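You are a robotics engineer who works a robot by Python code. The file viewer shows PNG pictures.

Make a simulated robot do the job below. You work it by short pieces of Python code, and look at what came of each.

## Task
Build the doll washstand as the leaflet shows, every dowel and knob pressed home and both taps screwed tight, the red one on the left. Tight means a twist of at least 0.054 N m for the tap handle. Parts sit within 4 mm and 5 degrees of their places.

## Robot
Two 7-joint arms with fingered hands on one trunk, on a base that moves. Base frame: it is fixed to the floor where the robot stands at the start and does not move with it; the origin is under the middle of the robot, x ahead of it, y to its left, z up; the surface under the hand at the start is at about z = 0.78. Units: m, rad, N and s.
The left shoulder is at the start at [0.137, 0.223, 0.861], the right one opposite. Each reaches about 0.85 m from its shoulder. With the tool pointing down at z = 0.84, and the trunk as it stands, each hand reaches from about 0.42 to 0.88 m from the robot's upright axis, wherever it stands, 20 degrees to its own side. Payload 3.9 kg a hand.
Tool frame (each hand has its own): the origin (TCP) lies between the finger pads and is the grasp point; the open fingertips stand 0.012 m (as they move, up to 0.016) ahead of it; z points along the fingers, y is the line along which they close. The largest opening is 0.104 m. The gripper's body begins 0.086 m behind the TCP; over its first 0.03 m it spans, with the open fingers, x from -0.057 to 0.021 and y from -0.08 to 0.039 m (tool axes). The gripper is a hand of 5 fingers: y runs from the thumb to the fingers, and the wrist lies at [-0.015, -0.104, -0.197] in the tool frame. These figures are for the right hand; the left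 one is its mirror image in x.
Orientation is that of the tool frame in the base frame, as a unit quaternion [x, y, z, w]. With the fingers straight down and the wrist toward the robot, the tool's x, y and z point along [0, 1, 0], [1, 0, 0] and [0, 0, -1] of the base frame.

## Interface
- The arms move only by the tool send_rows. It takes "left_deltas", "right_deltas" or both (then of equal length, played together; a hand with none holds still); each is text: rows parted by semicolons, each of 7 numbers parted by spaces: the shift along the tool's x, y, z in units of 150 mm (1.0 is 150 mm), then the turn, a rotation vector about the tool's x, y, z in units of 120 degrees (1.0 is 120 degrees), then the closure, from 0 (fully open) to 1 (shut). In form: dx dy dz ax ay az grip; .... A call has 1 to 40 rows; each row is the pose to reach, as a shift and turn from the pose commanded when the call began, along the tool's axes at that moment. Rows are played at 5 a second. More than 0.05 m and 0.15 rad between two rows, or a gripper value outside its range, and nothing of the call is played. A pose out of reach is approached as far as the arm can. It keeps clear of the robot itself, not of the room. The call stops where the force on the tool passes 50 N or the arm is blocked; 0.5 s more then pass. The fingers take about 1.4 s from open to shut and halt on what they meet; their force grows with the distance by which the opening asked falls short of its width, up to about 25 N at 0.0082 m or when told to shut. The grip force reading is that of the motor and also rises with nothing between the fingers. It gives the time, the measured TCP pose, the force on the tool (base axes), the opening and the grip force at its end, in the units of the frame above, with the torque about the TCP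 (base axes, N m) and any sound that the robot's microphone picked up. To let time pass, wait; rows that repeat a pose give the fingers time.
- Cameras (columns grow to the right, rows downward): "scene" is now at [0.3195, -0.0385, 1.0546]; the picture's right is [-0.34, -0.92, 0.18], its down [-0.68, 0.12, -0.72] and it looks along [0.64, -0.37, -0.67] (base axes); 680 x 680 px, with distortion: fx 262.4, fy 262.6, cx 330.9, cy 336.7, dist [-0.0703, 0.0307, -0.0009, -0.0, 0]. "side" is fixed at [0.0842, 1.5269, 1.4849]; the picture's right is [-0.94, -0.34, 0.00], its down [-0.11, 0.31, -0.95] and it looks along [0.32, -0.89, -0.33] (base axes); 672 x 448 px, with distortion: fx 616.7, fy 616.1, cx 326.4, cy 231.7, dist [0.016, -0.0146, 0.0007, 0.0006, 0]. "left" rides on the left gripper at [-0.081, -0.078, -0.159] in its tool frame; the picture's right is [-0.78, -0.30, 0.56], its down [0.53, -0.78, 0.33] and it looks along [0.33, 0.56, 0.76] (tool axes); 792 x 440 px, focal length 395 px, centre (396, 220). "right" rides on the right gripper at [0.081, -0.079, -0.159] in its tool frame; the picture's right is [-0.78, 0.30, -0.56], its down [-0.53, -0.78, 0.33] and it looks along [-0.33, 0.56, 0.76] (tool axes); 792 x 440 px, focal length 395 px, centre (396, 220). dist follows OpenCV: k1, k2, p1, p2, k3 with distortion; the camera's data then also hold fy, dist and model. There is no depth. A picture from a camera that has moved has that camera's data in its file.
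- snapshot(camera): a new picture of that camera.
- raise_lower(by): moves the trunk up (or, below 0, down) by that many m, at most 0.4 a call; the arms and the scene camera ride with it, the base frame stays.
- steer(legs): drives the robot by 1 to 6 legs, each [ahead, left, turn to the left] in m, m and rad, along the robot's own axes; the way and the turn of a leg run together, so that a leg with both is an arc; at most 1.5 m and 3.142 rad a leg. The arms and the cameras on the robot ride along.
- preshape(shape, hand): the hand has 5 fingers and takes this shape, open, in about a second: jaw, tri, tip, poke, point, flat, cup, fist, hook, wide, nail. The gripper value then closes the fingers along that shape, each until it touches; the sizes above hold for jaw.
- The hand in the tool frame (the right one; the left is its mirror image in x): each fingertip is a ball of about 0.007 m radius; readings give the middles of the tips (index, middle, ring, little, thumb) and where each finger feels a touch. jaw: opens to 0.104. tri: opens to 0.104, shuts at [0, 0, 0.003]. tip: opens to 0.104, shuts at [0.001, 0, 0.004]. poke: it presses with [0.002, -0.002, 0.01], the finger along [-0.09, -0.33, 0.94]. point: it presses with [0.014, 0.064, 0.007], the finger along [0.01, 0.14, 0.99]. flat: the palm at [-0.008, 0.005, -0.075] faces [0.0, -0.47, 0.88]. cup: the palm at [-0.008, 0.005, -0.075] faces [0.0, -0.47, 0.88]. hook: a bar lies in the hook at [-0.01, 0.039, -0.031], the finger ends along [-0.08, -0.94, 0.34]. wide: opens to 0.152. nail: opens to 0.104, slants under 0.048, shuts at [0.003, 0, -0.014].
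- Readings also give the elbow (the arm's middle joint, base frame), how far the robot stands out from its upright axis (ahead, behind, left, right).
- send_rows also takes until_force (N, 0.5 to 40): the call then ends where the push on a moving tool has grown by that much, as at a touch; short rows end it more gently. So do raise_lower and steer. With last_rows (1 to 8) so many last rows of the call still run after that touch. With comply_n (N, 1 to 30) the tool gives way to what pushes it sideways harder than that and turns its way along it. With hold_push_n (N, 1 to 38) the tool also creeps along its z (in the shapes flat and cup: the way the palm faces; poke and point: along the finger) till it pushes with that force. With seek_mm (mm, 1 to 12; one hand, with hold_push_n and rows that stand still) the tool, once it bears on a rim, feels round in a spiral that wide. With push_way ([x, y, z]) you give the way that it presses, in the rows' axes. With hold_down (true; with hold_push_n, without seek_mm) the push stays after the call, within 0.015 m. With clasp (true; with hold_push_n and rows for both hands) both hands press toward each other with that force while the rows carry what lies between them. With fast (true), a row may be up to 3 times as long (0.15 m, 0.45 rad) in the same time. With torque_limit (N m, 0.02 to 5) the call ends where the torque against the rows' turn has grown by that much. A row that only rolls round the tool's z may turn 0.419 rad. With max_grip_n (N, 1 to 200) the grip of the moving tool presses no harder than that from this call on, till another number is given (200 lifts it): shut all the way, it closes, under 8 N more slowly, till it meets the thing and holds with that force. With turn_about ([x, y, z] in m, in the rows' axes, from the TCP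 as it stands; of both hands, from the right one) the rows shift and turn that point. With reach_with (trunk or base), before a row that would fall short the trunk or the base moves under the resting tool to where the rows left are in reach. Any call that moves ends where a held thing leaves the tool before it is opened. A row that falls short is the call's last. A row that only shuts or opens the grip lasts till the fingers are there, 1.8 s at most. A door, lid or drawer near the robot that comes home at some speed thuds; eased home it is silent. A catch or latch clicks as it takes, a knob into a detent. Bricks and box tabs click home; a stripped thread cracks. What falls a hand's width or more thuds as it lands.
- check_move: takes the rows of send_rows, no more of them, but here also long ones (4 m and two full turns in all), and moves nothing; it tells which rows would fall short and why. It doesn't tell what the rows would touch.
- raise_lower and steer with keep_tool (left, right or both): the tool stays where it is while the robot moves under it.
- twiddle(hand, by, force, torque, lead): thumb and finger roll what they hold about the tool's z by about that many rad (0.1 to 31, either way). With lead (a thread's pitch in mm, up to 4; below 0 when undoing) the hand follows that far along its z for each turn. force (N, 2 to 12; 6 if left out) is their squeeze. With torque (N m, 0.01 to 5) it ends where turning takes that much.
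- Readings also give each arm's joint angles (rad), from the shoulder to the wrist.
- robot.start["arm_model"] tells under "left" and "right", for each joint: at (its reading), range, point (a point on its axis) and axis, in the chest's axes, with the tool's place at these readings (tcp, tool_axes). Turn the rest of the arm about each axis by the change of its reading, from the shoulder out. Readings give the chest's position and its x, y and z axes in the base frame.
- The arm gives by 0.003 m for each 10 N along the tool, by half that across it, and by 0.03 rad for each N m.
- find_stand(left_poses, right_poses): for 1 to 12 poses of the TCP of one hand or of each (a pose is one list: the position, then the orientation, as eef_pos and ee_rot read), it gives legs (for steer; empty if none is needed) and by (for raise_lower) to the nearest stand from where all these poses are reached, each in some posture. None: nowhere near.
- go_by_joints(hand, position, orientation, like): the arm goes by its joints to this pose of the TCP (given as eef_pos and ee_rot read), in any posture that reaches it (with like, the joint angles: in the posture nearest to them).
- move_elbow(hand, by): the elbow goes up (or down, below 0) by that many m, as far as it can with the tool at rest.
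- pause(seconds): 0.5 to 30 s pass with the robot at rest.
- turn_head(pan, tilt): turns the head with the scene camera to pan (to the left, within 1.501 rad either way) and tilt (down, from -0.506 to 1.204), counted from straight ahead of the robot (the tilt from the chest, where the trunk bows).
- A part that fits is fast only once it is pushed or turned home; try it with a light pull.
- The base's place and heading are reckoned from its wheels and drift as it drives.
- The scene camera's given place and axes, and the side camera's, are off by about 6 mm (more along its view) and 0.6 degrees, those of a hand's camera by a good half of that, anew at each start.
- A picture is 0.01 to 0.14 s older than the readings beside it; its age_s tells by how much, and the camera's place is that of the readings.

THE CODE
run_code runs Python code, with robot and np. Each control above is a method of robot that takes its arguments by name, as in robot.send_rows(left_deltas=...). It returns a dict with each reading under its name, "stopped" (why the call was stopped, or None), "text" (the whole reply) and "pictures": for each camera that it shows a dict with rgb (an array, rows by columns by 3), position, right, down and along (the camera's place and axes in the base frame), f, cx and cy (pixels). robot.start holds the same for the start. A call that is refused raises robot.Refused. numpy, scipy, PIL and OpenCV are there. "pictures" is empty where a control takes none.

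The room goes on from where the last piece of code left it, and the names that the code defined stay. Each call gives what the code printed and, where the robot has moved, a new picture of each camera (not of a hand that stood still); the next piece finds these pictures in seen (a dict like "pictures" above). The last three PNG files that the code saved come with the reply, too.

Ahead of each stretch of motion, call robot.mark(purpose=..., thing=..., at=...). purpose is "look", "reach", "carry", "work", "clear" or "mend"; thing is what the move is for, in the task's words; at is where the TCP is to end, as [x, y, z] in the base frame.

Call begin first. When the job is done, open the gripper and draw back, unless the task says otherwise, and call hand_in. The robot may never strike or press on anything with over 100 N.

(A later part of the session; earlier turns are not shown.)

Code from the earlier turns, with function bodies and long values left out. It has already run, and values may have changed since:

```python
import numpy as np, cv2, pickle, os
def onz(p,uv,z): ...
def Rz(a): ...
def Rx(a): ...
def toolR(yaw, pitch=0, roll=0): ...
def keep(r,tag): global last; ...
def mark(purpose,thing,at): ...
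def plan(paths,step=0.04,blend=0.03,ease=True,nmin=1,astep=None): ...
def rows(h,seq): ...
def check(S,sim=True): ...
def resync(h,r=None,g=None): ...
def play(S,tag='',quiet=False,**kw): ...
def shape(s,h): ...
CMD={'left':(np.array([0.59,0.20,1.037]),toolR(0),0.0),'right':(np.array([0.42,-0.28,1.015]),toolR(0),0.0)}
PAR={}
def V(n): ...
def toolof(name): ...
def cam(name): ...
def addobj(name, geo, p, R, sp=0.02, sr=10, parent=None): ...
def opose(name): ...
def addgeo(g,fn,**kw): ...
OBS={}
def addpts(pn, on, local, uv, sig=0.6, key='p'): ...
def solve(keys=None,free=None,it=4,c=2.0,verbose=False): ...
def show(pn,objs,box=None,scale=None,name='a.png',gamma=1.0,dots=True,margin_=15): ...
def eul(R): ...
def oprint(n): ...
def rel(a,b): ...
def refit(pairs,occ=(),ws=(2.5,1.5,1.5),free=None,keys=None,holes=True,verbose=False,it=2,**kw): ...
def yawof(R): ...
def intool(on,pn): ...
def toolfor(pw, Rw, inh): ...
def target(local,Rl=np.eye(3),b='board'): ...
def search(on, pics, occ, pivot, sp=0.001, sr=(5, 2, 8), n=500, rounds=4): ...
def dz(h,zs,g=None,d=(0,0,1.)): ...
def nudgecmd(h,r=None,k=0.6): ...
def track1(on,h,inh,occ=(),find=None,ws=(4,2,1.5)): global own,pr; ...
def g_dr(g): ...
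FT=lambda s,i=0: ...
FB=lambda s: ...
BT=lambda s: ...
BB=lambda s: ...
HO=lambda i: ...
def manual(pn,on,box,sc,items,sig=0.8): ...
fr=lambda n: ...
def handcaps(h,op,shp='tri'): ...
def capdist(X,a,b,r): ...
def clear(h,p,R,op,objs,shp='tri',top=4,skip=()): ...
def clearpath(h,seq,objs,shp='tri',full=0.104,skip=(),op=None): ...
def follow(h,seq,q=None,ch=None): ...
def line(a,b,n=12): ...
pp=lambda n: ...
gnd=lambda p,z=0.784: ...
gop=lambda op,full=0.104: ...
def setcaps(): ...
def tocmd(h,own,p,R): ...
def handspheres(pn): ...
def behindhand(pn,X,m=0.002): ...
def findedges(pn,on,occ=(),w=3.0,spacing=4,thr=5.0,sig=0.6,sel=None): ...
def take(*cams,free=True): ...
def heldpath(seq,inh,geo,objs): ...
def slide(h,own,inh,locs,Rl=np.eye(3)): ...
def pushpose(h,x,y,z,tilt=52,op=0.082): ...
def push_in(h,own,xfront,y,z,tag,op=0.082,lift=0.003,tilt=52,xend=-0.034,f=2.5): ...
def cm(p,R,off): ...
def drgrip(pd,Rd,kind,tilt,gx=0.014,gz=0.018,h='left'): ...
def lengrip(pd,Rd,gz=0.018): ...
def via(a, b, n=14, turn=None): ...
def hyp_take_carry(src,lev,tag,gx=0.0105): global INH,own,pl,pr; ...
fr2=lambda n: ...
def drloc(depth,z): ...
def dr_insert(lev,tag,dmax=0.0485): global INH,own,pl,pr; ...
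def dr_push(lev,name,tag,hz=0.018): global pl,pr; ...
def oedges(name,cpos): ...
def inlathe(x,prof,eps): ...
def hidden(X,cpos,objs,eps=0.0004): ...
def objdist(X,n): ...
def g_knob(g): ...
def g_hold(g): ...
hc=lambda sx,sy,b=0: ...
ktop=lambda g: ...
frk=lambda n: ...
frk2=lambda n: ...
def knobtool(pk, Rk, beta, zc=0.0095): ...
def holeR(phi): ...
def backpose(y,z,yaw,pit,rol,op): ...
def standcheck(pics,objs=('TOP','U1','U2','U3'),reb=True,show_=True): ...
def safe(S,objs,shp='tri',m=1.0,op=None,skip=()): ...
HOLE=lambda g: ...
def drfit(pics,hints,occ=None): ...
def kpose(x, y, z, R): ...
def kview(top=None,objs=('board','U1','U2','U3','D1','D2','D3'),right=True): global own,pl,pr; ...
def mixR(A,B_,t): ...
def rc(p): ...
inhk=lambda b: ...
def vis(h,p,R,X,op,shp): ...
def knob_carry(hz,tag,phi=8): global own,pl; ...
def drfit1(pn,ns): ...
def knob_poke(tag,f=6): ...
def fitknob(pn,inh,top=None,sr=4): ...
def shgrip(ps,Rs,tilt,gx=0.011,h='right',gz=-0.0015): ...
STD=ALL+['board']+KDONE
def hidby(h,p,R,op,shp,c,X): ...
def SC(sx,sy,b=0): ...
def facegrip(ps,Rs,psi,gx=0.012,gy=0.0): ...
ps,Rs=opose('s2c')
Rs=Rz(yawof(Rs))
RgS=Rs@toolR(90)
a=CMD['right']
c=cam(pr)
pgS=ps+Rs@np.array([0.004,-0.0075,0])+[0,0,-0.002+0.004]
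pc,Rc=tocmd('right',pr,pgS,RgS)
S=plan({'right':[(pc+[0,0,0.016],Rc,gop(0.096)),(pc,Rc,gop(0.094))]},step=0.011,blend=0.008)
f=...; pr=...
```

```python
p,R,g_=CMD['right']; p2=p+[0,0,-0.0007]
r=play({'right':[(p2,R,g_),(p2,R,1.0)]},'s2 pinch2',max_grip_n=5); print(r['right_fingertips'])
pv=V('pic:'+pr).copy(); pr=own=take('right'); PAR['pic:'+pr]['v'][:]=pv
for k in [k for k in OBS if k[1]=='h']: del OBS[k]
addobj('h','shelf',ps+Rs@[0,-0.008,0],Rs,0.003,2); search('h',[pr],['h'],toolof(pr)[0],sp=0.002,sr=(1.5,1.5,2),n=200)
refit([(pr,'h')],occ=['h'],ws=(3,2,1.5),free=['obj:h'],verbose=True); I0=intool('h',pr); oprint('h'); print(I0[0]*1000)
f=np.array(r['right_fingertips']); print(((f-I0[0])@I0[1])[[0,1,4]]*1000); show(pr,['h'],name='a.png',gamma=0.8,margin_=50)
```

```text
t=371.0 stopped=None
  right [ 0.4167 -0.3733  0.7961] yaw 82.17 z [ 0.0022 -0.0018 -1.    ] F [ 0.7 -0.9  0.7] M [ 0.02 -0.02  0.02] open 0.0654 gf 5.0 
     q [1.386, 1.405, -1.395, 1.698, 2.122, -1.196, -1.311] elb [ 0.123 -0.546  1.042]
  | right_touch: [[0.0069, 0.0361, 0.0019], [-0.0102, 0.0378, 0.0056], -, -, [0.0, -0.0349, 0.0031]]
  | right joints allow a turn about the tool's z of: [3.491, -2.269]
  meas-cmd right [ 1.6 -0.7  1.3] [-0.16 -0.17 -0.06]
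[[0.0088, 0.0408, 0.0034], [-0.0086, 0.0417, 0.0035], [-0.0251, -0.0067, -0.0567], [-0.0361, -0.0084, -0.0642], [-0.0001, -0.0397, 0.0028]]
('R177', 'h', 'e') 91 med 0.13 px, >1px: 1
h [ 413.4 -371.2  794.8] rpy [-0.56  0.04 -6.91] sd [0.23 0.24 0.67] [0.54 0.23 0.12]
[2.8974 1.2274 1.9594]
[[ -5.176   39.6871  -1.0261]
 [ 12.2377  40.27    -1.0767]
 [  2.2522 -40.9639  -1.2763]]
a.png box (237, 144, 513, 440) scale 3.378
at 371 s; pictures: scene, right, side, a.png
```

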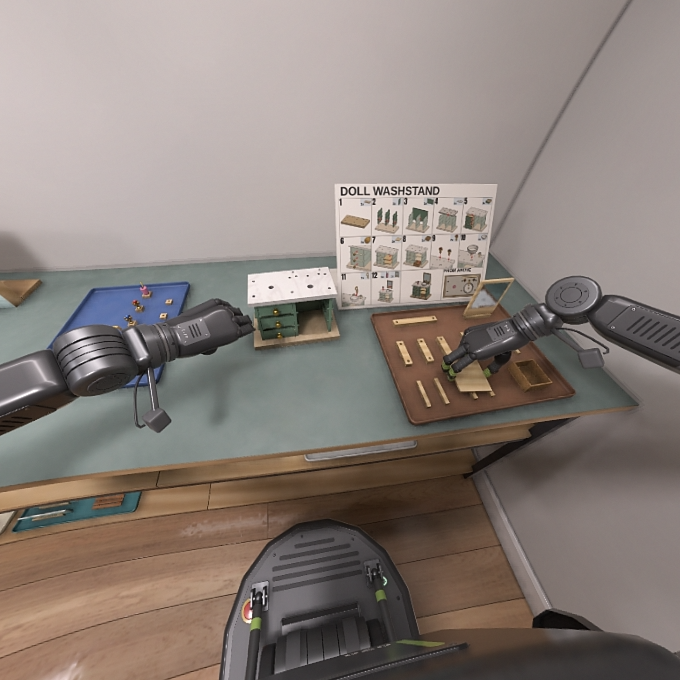

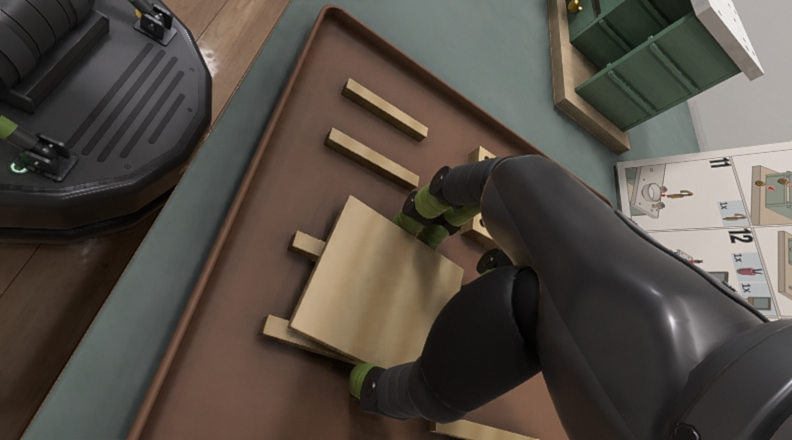

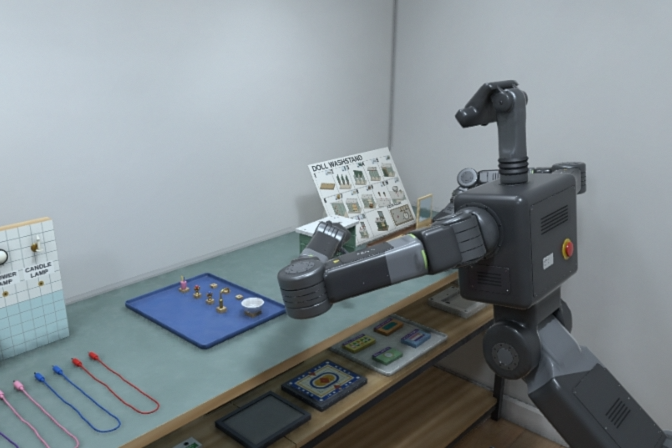

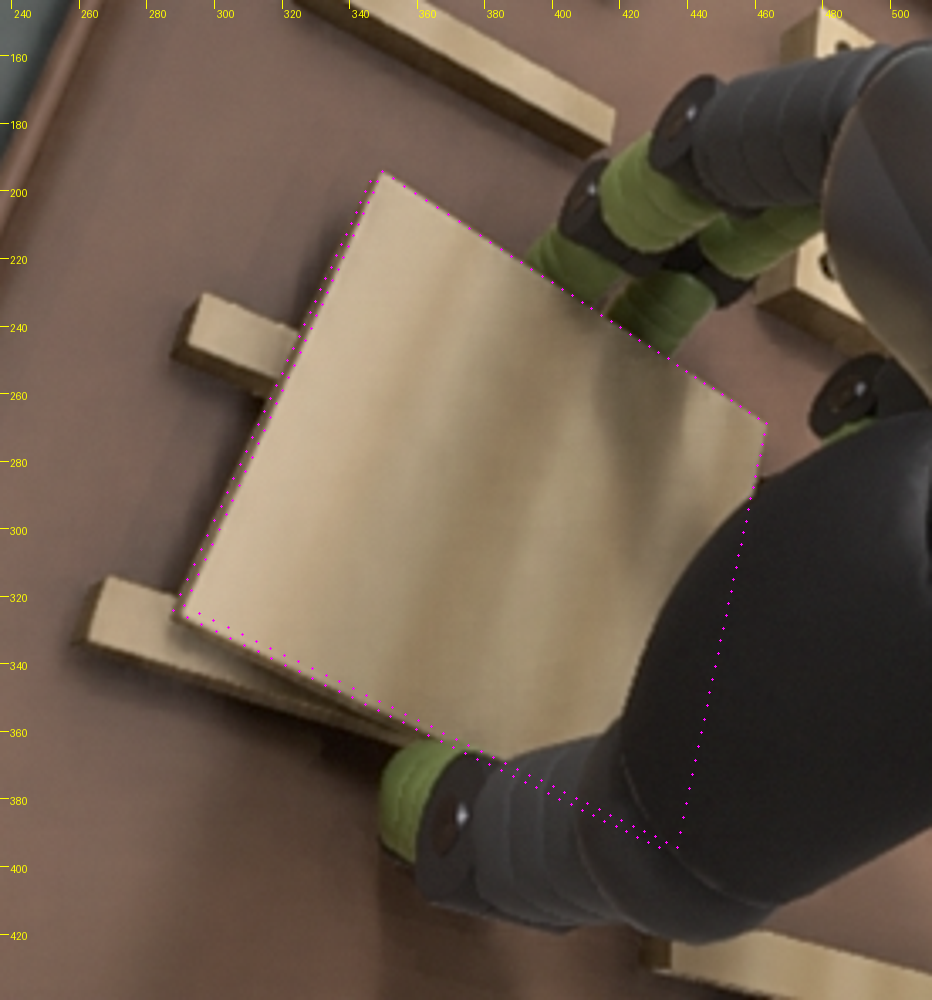

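```python
p,R,g_=CMD['right']; mark('carry','shelf',p+[0,0,0.03]); r=play(dz('right',[0.002,0.005,0.010,0.018,0.028]),'s2 lift2'); print(r['right_fingertips'])
INH=track1('h','right',I0,find=dict(sp=0.001,sr=(2,2,1),n=150)); print(INH[0]*1000,I0[0]*1000,eul(I0[1].T@INH[1]))
f=np.array(r['right_fingertips']); print(((f-INH[0])@INH[1])[[0,1,4]]*1000); show(pr,['h'],name='a.png',gamma=0.8,margin_=40)
```

```text
t=372.4 stopped=None
  right [ 0.4161 -0.3716  0.8241] yaw 82.17 z [ 0.0005 -0.004  -1.    ] F [-0.1 -0.6  0. ] M [ 0.    0.02 -0.03] open 0.0653 gf 5.3 
     q [1.424, 1.415, -1.354, 1.712, 2.122, -1.257, -1.262] elb [ 0.119 -0.546  1.044]
  | right_touch: [[0.0084, 0.0363, 0.0017], [-0.0096, 0.0367, 0.0017], -, -, [-0.0003, -0.0346, 0.0031]]
  | right joints allow a turn about the tool's z of: [3.491, -2.269]
  meas-cmd right [0.9 0.9 1.3] [-0.29 -0.07 -0.06]
[[0.0088, 0.0408, 0.0034], [-0.0086, 0.0417, 0.0035], [-0.0249, -0.0057, -0.0632], [-0.0375, -0.0064, -0.0685], [-0.0001, -0.0397, 0.0028]]
96 med 0.22 h [ 412.3 -372.1  826. ] rpy [-2.01  2.11 -5.75] sd [0.22 0.24 0.62] [0.44 0.22 0.11]
[ 3.4881 -0.4672 -1.9888] [2.8974 1.2274 1.9594] [-1.3   1.99  1.07]
[[ -3.5995  41.5953  -4.1366]
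 [ 13.8134  41.8415  -3.5777]
 [  2.332  -39.158   -6.0196]]
a.png box (250, 153, 503, 436) scale 3.534
at 372 s; pictures: scene, right, side, a.png
```

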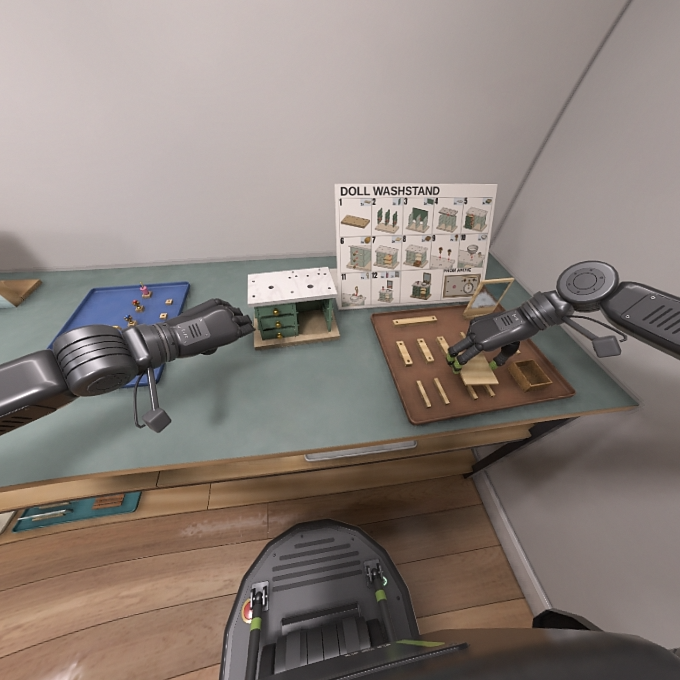

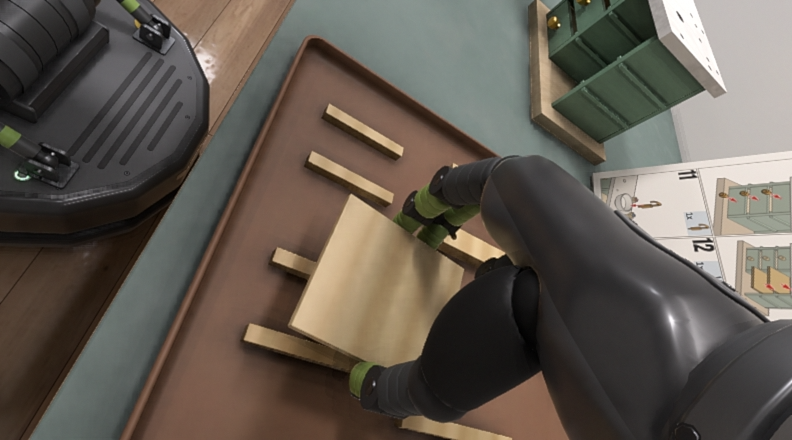

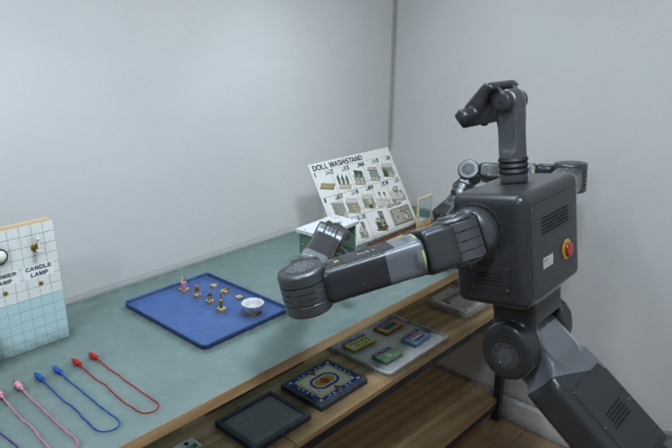

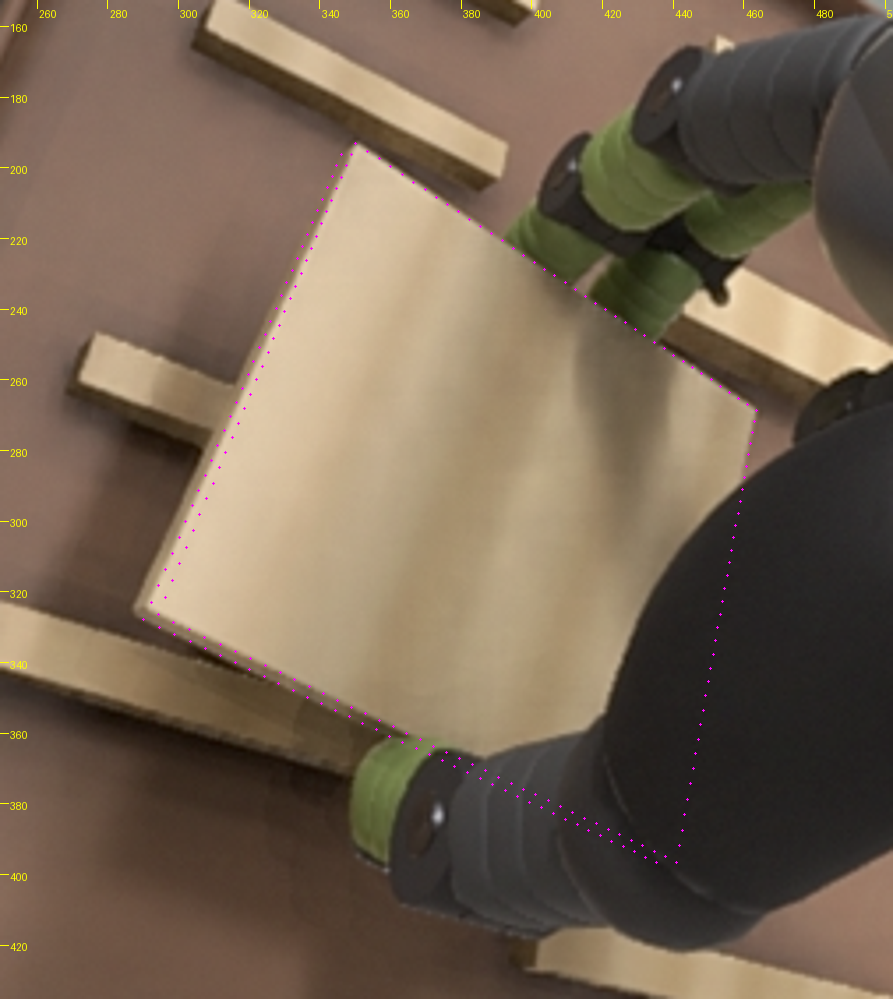

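```python
INR=I0; PSI=-20
def handhand(S,ops,shps):
    out=[]
    n=max(len(s) for s in S.values())
    for i in range(n):
        X={}
        for h in ('left','right'):
            p,R,g=S[h][i] if h in S else CMD[h]; P_,r_,nm=handcaps(h,ops[h] if ops[h] is not None else 0.104*(1-g),shps[h]); X[h]=(P_@R.T+p,r_,nm)
        d=np.linalg.norm(X['left'][0][:,None]-X['right'][0][None],axis=2)-X['left'][1][:,None]-X['right'][1][None]; j=np.unravel_index(np.argmin(d),d.shape)
        out.append((round(float(d[j])*1000,1),i,str(X['left'][2][j[0]]),str(X['right'][2][j[1]])))
    return sorted(out)[:2]
pH,RH=target([-0.125,-0.039,0.064]); pr_,Rr_=toolfor(pH,RH,INR); pl_,Rl_=facegrip(pH,RH,PSI); print(pr_,pl_)
print(handhand({'left':[(pl_,Rl_,0.8)],'right':[(pr_,Rr_,1)]},{'left':0.026,'right':0.085},{'left':'tri','right':'tri'}))
print(follow('left',line(CMD['left'],(pl_-Rl_[:,2]*0.035,Rl_),20)),follow('right',line(CMD['right'],(pr_,Rr_),20)))
print(robot.check_move(left_deltas=rows('left',[(pl_-Rl_[:,2]*0.035,Rl_,0.7),(pl_,Rl_,0.7)]),right_deltas=rows('right',[(pr_,Rr_,1.0)]*2))['text'])
```

```text
[ 0.492  -0.0563  0.8593] [ 0.4578 -0.0556  0.8543]
[(36.9, 0, 'i1', 'i1')]
(np.float64(0.0), 0.2, array([ 1.75,  0.12, -1.99,  2.26,  0.46, -1.61, -1.12]), array([0.38, 0.24, 1.06]), 1.0) (np.float64(0.0), 0.71, array([ 1.59,  0.63, -1.41,  1.62,  1.88, -1.14, -0.7 ]), array([ 0.33, -0.4 ,  1.03]), 1.03)
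every row is in reach
left fingertips at the last pose, as now bent (base frame): [[0.523, -0.096, 0.836], [0.477, -0.072, 0.858], [0.46, -0.079, 0.861], [0.448, -0.085, 0.862], [0.522, -0.096, 0.873]]
right fingertips at the last pose, as now bent (base frame): [[0.558, -0.066, 0.856], [0.575, -0.071, 0.856], [0.574, -0.122, 0.924], [0.585, -0.126, 0.929], [0.539, -0.145, 0.856]]
at 372 s; pictures: scene, side
```

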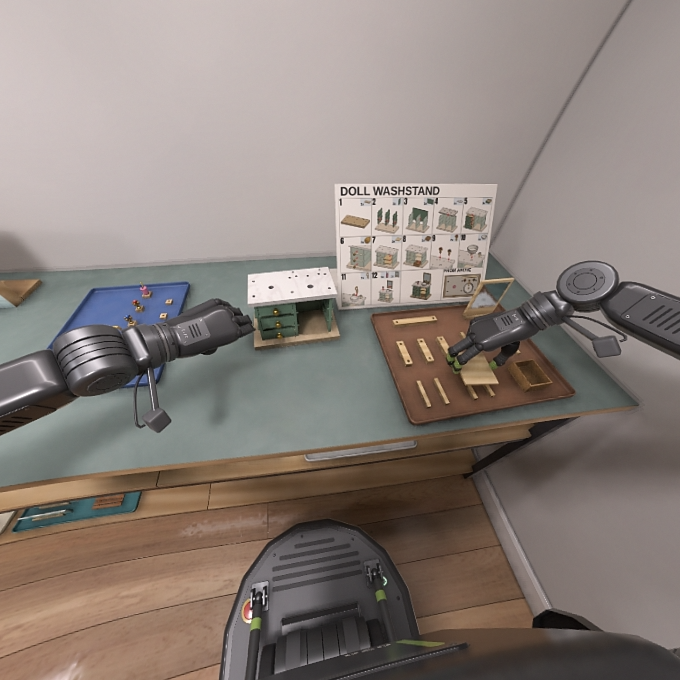

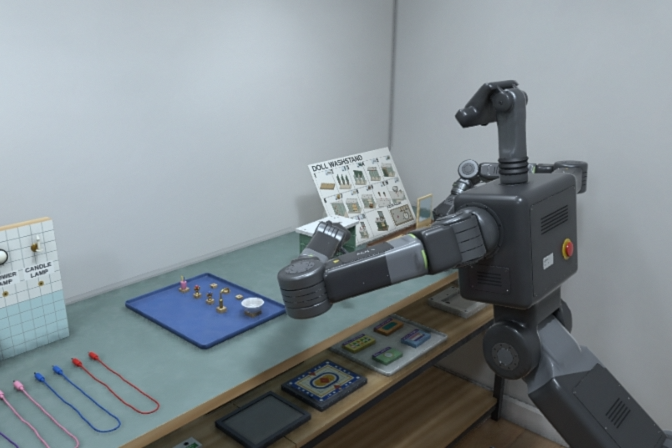

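```python
PSI=-24; pH,RH=target([-0.122,-0.039,0.064]); pr_,Rr_=toolfor(pH,RH,INR); pl_,Rl_=facegrip(pH,RH,PSI)
print(clear('left',*CMD['left'][:2],0.104,STD,'tri',2))
nudgecmd('right',k=0.6); nudgecmd('left',k=0.6); aR=CMD['right']; aL=(CMD['left'][0],CMD['left'][1],0.0); gL=gop(0.028)
old=CMD['left']; CMD['left']=aL; ppre=pl_-Rl_[:,2]*0.033
S=plan({'right':[(aR[0]+[0.02,0.09,0.032],mixR(aR[1],Rr_,0.3),1.0),(pr_,Rr_,1.0)],'left':[(np.array([0.47,0.04,0.878]),mixR(aL[1],Rl_,0.5),gop(0.05)),(ppre,Rl_,gL)]},step=0.03,blend=0.03)
print(handhand(S,{'left':None,'right':0.066},{'left':'tri','right':'tri'}), heldpath(S['right'],INR,'shelf',STD+['table']))
ok=safe({'left':S['left']},STD+['table'],'tri',m=5) and safe({'right':S['right']},STD+['table'],'tri',m=5,op=0.066) and check(S,sim=False); CMD['left']=old
if ok:
    mark('carry','shelf',pr_); shape('tri','left'); r=play(S,'s2 carry'); print(r['left_fingertips'])
pl,pr=take('left','right'); own=pl; OC=STD+['h']
tp,tR=toolof(pr); addobj('h','shelf',tp+tR@INR[0],tR@INR[1],0.002,1.5)
show(pl,OC,name='a.png',gamma=0.7); show(pr,OC,name='b.png',gamma=0.7)
```

```text
[(25.7, 'TOP', 'm1'), (28.0, 'K3', 'm1')]
[(23.4, 19, 'thumb', 'i2'), (29.2, 18, 'thumb', 'i2')] [(35.4, 'table', 0), (39.6, 'table', 1), (42.3, 'U1', 22), (43.6, 'U1', 21)]
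left clear [(23.4, 'table', 'm3', 67), (23.6, 'table', 'i3', 66), (23.7, 'table', 'i3', 65)]
left 23 rows; sim err 0.0002 margin 0.18 elbow zmin 1.00 q end [ 1.74  0.19 -1.98  2.28  0.4  -1.53 -1.2 ] elb [0.38 0.27 1.06]
every row is in reach
right clear [(20.5, 'TOP', 'palm', 67), (20.8, 'TOP', 'palm', 66), (21.1, 'TOP', 'palm', 65)]
right 23 rows; sim err 0.0002 margin 0.71 elbow zmin 1.03 q end [ 1.59  0.62 -1.4   1.6   1.88 -1.14 -0.71] elb [ 0.33 -0.4   1.03]
every row is in reach
every row is in reach
left tri 0.096 [[-0.0084, 0.0552, 0.0041], [0.009, 0.0558, 0.0043], [0.0249, -0.0079, -0.0566], [0.0367, -0.0085, -0.0619], [-0.0001, -0.0592, 0.0017]]
t=379.1 stopped=None
  right [ 0.4959 -0.0564  0.8612] yaw 91.77 z [ 0.0042  0.0192 -0.9998] F [ 0.3 -0.4  0.9] M [-0.01  0.03  0.02] open 0.0572 gf 5.0 
     q [1.625, 0.637, -1.445, 1.63, 1.899, -1.107, -0.702] elb [ 0.326 -0.403  1.037]
  left [ 0.4307 -0.044   0.8552] yaw 0.00 z [ 0.9329 -0.3601  0.    ] F [0.2 0.3 1. ] M [-0.   -0.02 -0.03] open 0.0303 gf 0.0 
     q [1.733, 0.187, -1.979, 2.292, 0.401, -1.548, -1.204] elb [0.379 0.266 1.056]
  | right_touch: [[0.0093, 0.0387, -0.0133], -, -, -, [0.0001, -0.03, 0.001]]
  | left joints allow a turn about the tool's z of: [1.047, -2.618]
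  | right joints allow a turn about the tool's z of: [3.84, -2.443]
  meas-cmd right [ 0.9 -0.3  2. ] [ 0.46 -0.15 -0.31]
  meas-cmd left [ 0.7 -0.5  0.9] [-0.02 -0.02 -0.23]
[[-0.008, 0.0222, 0.0037], [0.0094, 0.0206, 0.0033], [0.0251, -0.0071, -0.055], [0.0356, -0.0083, -0.0617], [-0.0002, -0.0221, 0.0027]]
a.png box (372, 55, 792, 432) scale 2.653
b.png box (272, 133, 719, 440) scale 2.908
at 379 s; pictures: scene, right, left, side, a.png, b.png
```

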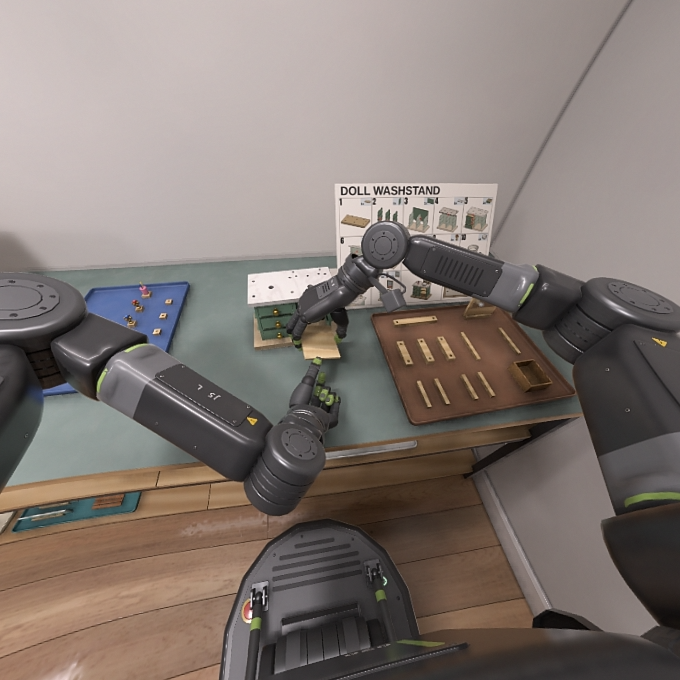

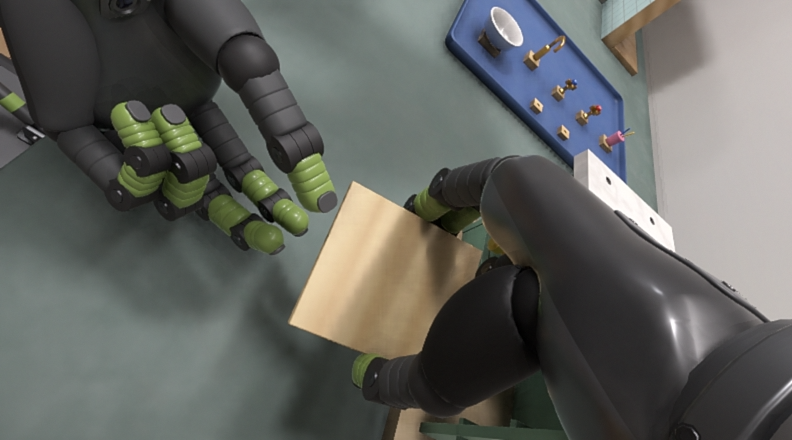

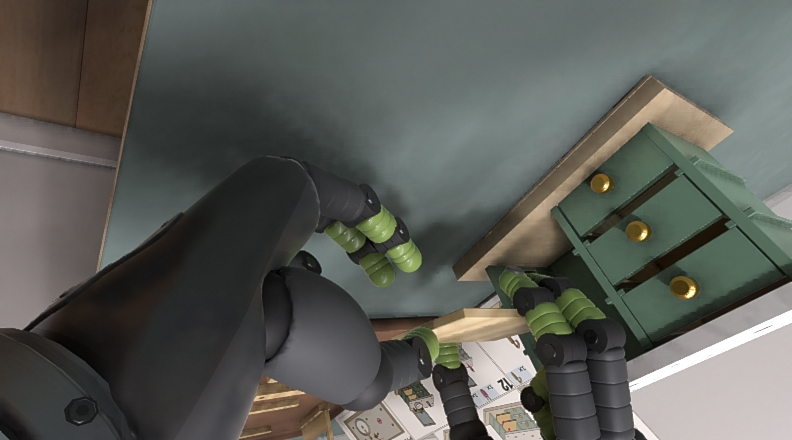

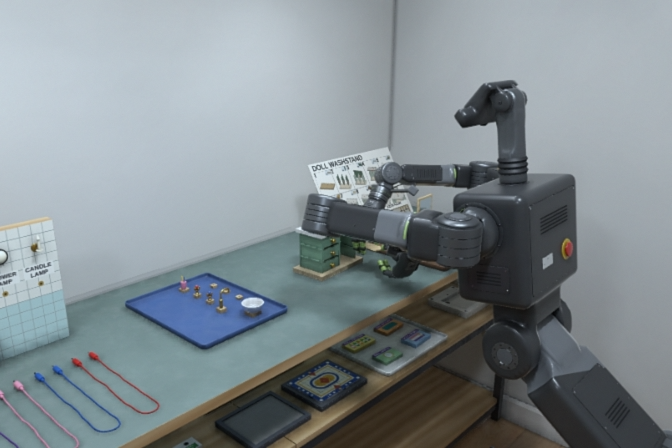

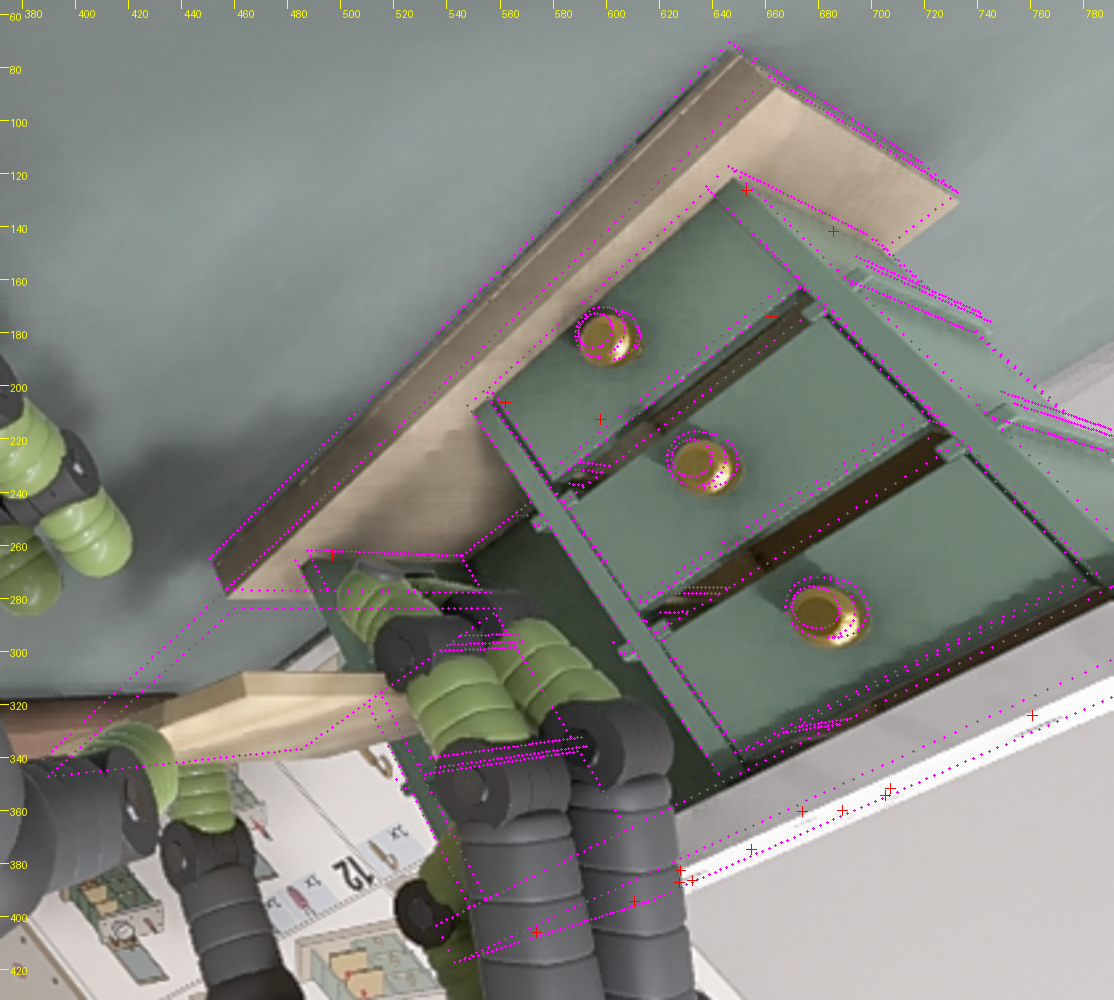

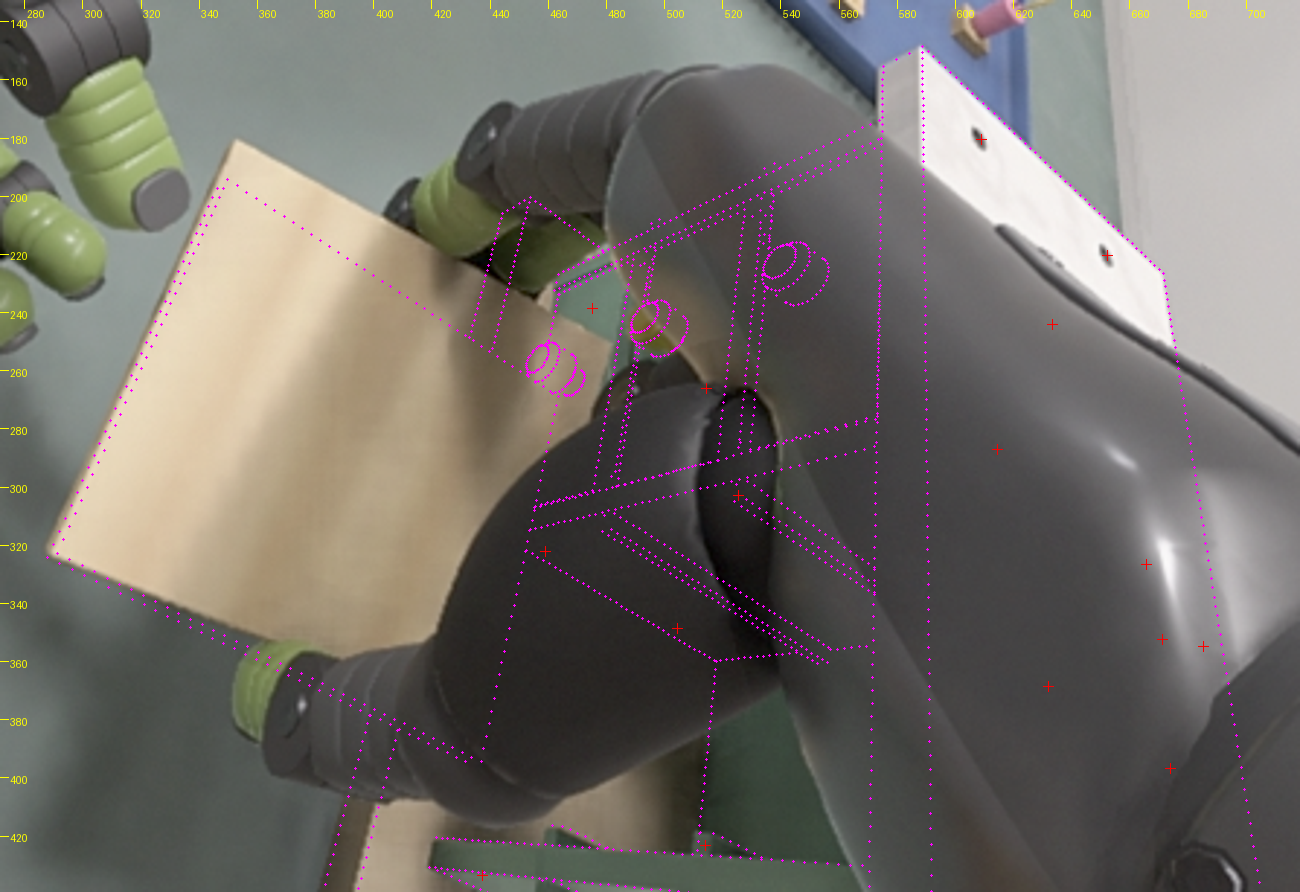

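```python
refit([(p,o) for p in (pl,pr) for o in ['board','U1','U2','U3','TOP']],occ=STD,ws=(7,4,2,1.5),free=['pic:'+pl,'pic:'+pr],verbose=True); print(V('pic:'+pl),V('pic:'+pr))
for k in [k for k in OBS if k[1]=='h']: del OBS[k]
tp,tR=toolof(pr); addobj('h','shelf',tp+tR@INR[0]+[0,0,0.008],Rx(12)@tR@INR[1],0.005,6)
manual(pr,'h',(272,133),2.908,[(SC(-1,1),(236,140)),(SC(-1,-1),(50,548))]); manual(pl,'h',(372,55),2.653,[(SC(-1,1,1),(243,673)),(SC(-1,1),(244,695))])
ks=[(pr,'h','p'),(pl,'h','p')]; solve(ks,free=['obj:h'],it=6,verbose=True); oprint('h')
refit([(pr,'h'),(pl,'h')],occ=['h'],ws=(6,4,2,1.5),free=['obj:h'],keys=ks+[(pr,'h','e'),(pl,'h','e')],verbose=True); oprint('h'); print(rel('h','board')[0]*1000,eul(rel('h','board')[1]))
show(pl,['h'],box=(360,230,640,400),name='a.png',gamma=0.7); show(pr,['h'],name='b.png',gamma=0.7); print(last['right_fingertips'])
```

```text
('L179', 'board', 'e') 192 med 0.19 px, >1px: 16
('L179', 'U1', 'e') 47 med 0.21 px, >1px: 5
('L179', 'U2', 'e') 99 med 0.28 px, >1px: 5
('L179', 'U3', 'e') 169 med 0.54 px, >1px: 27
('L179', 'TOP', 'e') 130 med 0.26 px, >1px: 1
('R180', 'board', 'e') 18 med 0.50 px, >1px: 2
('R180', 'U1', 'e') 28 med 0.20 px, >1px: 0
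('R180', 'TOP', 'e') 37 med 0.09 px, >1px: 0
('R180', 'TOP', 'h') 4 med 0.06 px, >1px: 0
[-0.0013  0.0003 -0.0013 -0.0005  0.0038  0.0038] [0.0009 0.0004 0.0002 0.0008 0.0011 0.001 ]
('R180', 'h', 'p') 4 med 0.25 px, >1px: 0
('L179', 'h', 'p') 4 med 0.36 px, >1px: 1
h [488.8 -55.3 869.6] rpy [ 6.22 -1.15  4.73] sd [0.31 0.85 3.09] [1.88 4.07 0.92]
('R180', 'h', 'p') 4 med 0.55 px, >1px: 1
('L179', 'h', 'p') 4 med 0.30 px, >1px: 1
('R180', 'h', 'e') 23 med 0.06 px, >1px: 0
('L179', 'h', 'e') 42 med 0.28 px, >1px: 4
h [489.6 -53.8 868.8] rpy [11.85 -4.96  6.02] sd [0.15 0.09 0.11] [0.27 0.18 0.17]
[-124.3717  -37.7446   75.5113] [11.83 -4.98  2.89]
a.png box (360, 230, 640, 400) scale 4.643
b.png box (272, 165, 497, 400) scale 4.255
[[0.0073, 0.0377, 0.0041], [-0.0092, 0.0349, 0.0043], [-0.0247, -0.0048, -0.0642], [-0.0375, -0.0064, -0.0685], [0.0002, -0.0359, 0.0026]]
at 379 s; pictures: a.png, b.png
```

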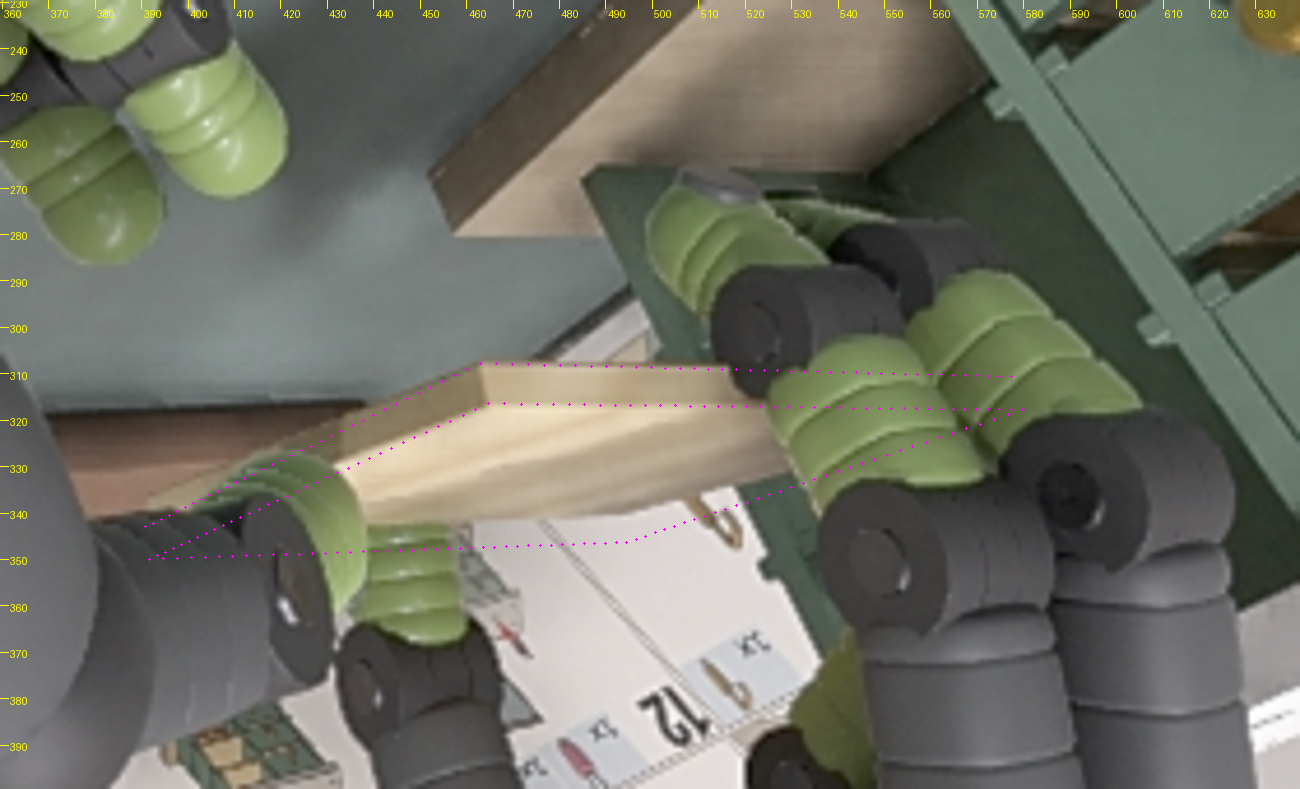

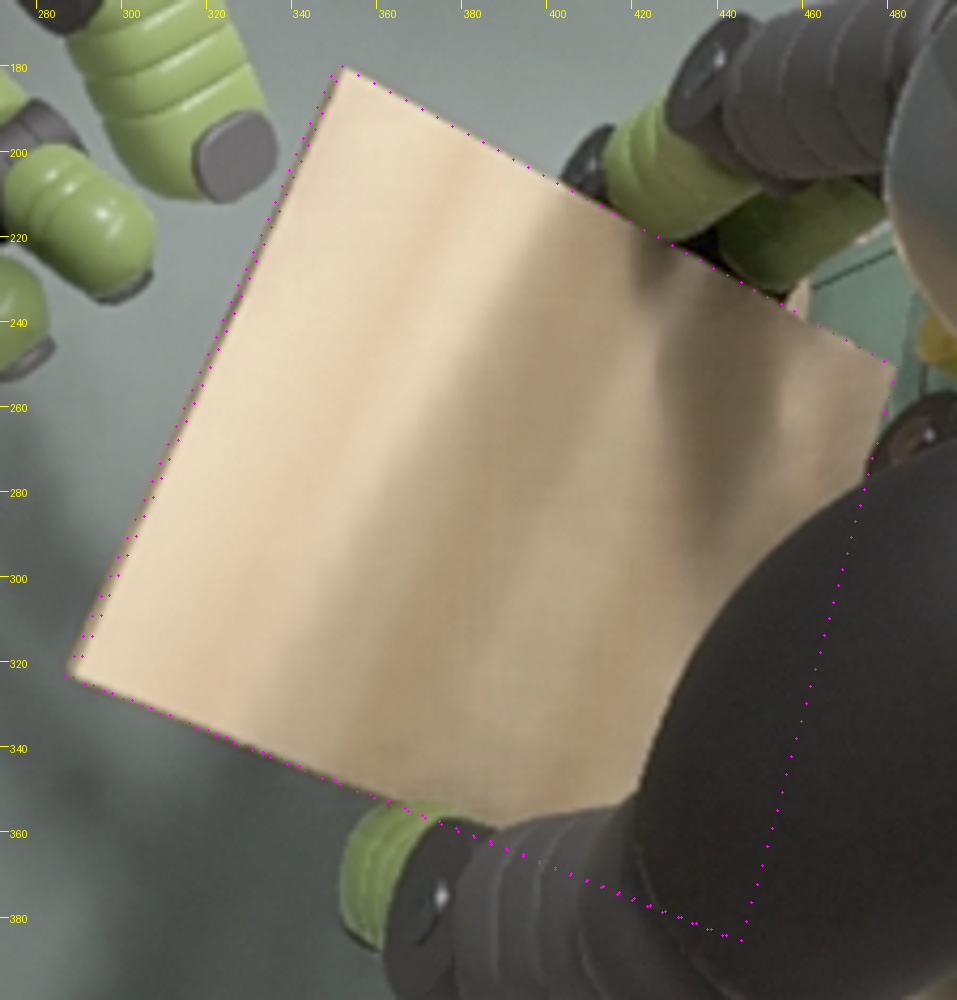

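```python
addpts(pl,'h',lambda g:[SC(-1,1,1)(g),SC(-1,1)(g),SC(1,-1)(g),SC(-1,-1,1)(g)],[(463.3,308),(463.8,316.5),(487,341),(388.5,338.5)],0.7)
solve(ks+[(pr,'h','e')],free=['obj:h'],it=6,verbose=True); oprint('h')
refit([(pr,'h'),(pl,'h')],occ=['h'],ws=(2,1.5),free=['obj:h'],keys=ks+[(pr,'h','e'),(pl,'h','e')],verbose=True); oprint('h')
show(pl,['h'],box=(360,230,640,400),name='a.png',gamma=0.7)
pP,RP=opose('h'); pl_,Rl_=facegrip(pP,RP,PSI,gx=0.013); pc,Rc=tocmd('left',pl,pl_,Rl_); a=CMD['left']
S=plan({'left':[(pc-Rc[:,2]*0.024,Rc,gop(0.027)),(pc,Rc,gop(0.024))]},step=0.012,blend=0.006)
print(handhand(S,{'left':None,'right':0.058},{'left':'tri','right':'tri'})); print(safe(S,['h','table'],'tri',m=3))
```

```text
('R180', 'h', 'p') 4 med 0.34 px, >1px: 1
('L179', 'h', 'p') 8 med 0.18 px, >1px: 3
('R180', 'h', 'e') 23 med 0.07 px, >1px: 0
h [490.  -53.3 867.3] rpy [14.08 -4.49  6.28] sd [0.16 0.18 0.2 ] [0.35 0.32 0.23]
('R180', 'h', 'p') 4 med 0.98 px, >1px: 2
('L179', 'h', 'p') 8 med 0.58 px, >1px: 3
('R180', 'h', 'e') 58 med 0.27 px, >1px: 0
('L179', 'h', 'e') 57 med 0.22 px, >1px: 4
h [489.7 -53.2 867.2] rpy [14.43 -4.5   6.11] sd [0.13 0.07 0.06] [0.17 0.13 0.13]
a.png box (360, 230, 640, 400) scale 4.643
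[(17.1, 10, 'i1', 'i1'), (18.4, 9, 'i1', 'i1')]
left clear [(9.1, 'h', 'thumb', 0), (9.1, 'h', 'thumb', 1), (9.2, 'h', 'thumb', 2)]
left 11 rows; sim err 0.0001 margin 0.24 elbow zmin 1.06 q end [ 1.8   0.05 -1.96  2.11  0.6  -1.64 -1.37] elb [0.38 0.22 1.08]
every row is in reach
True
at 379 s; pictures: scene, side, a.png
```

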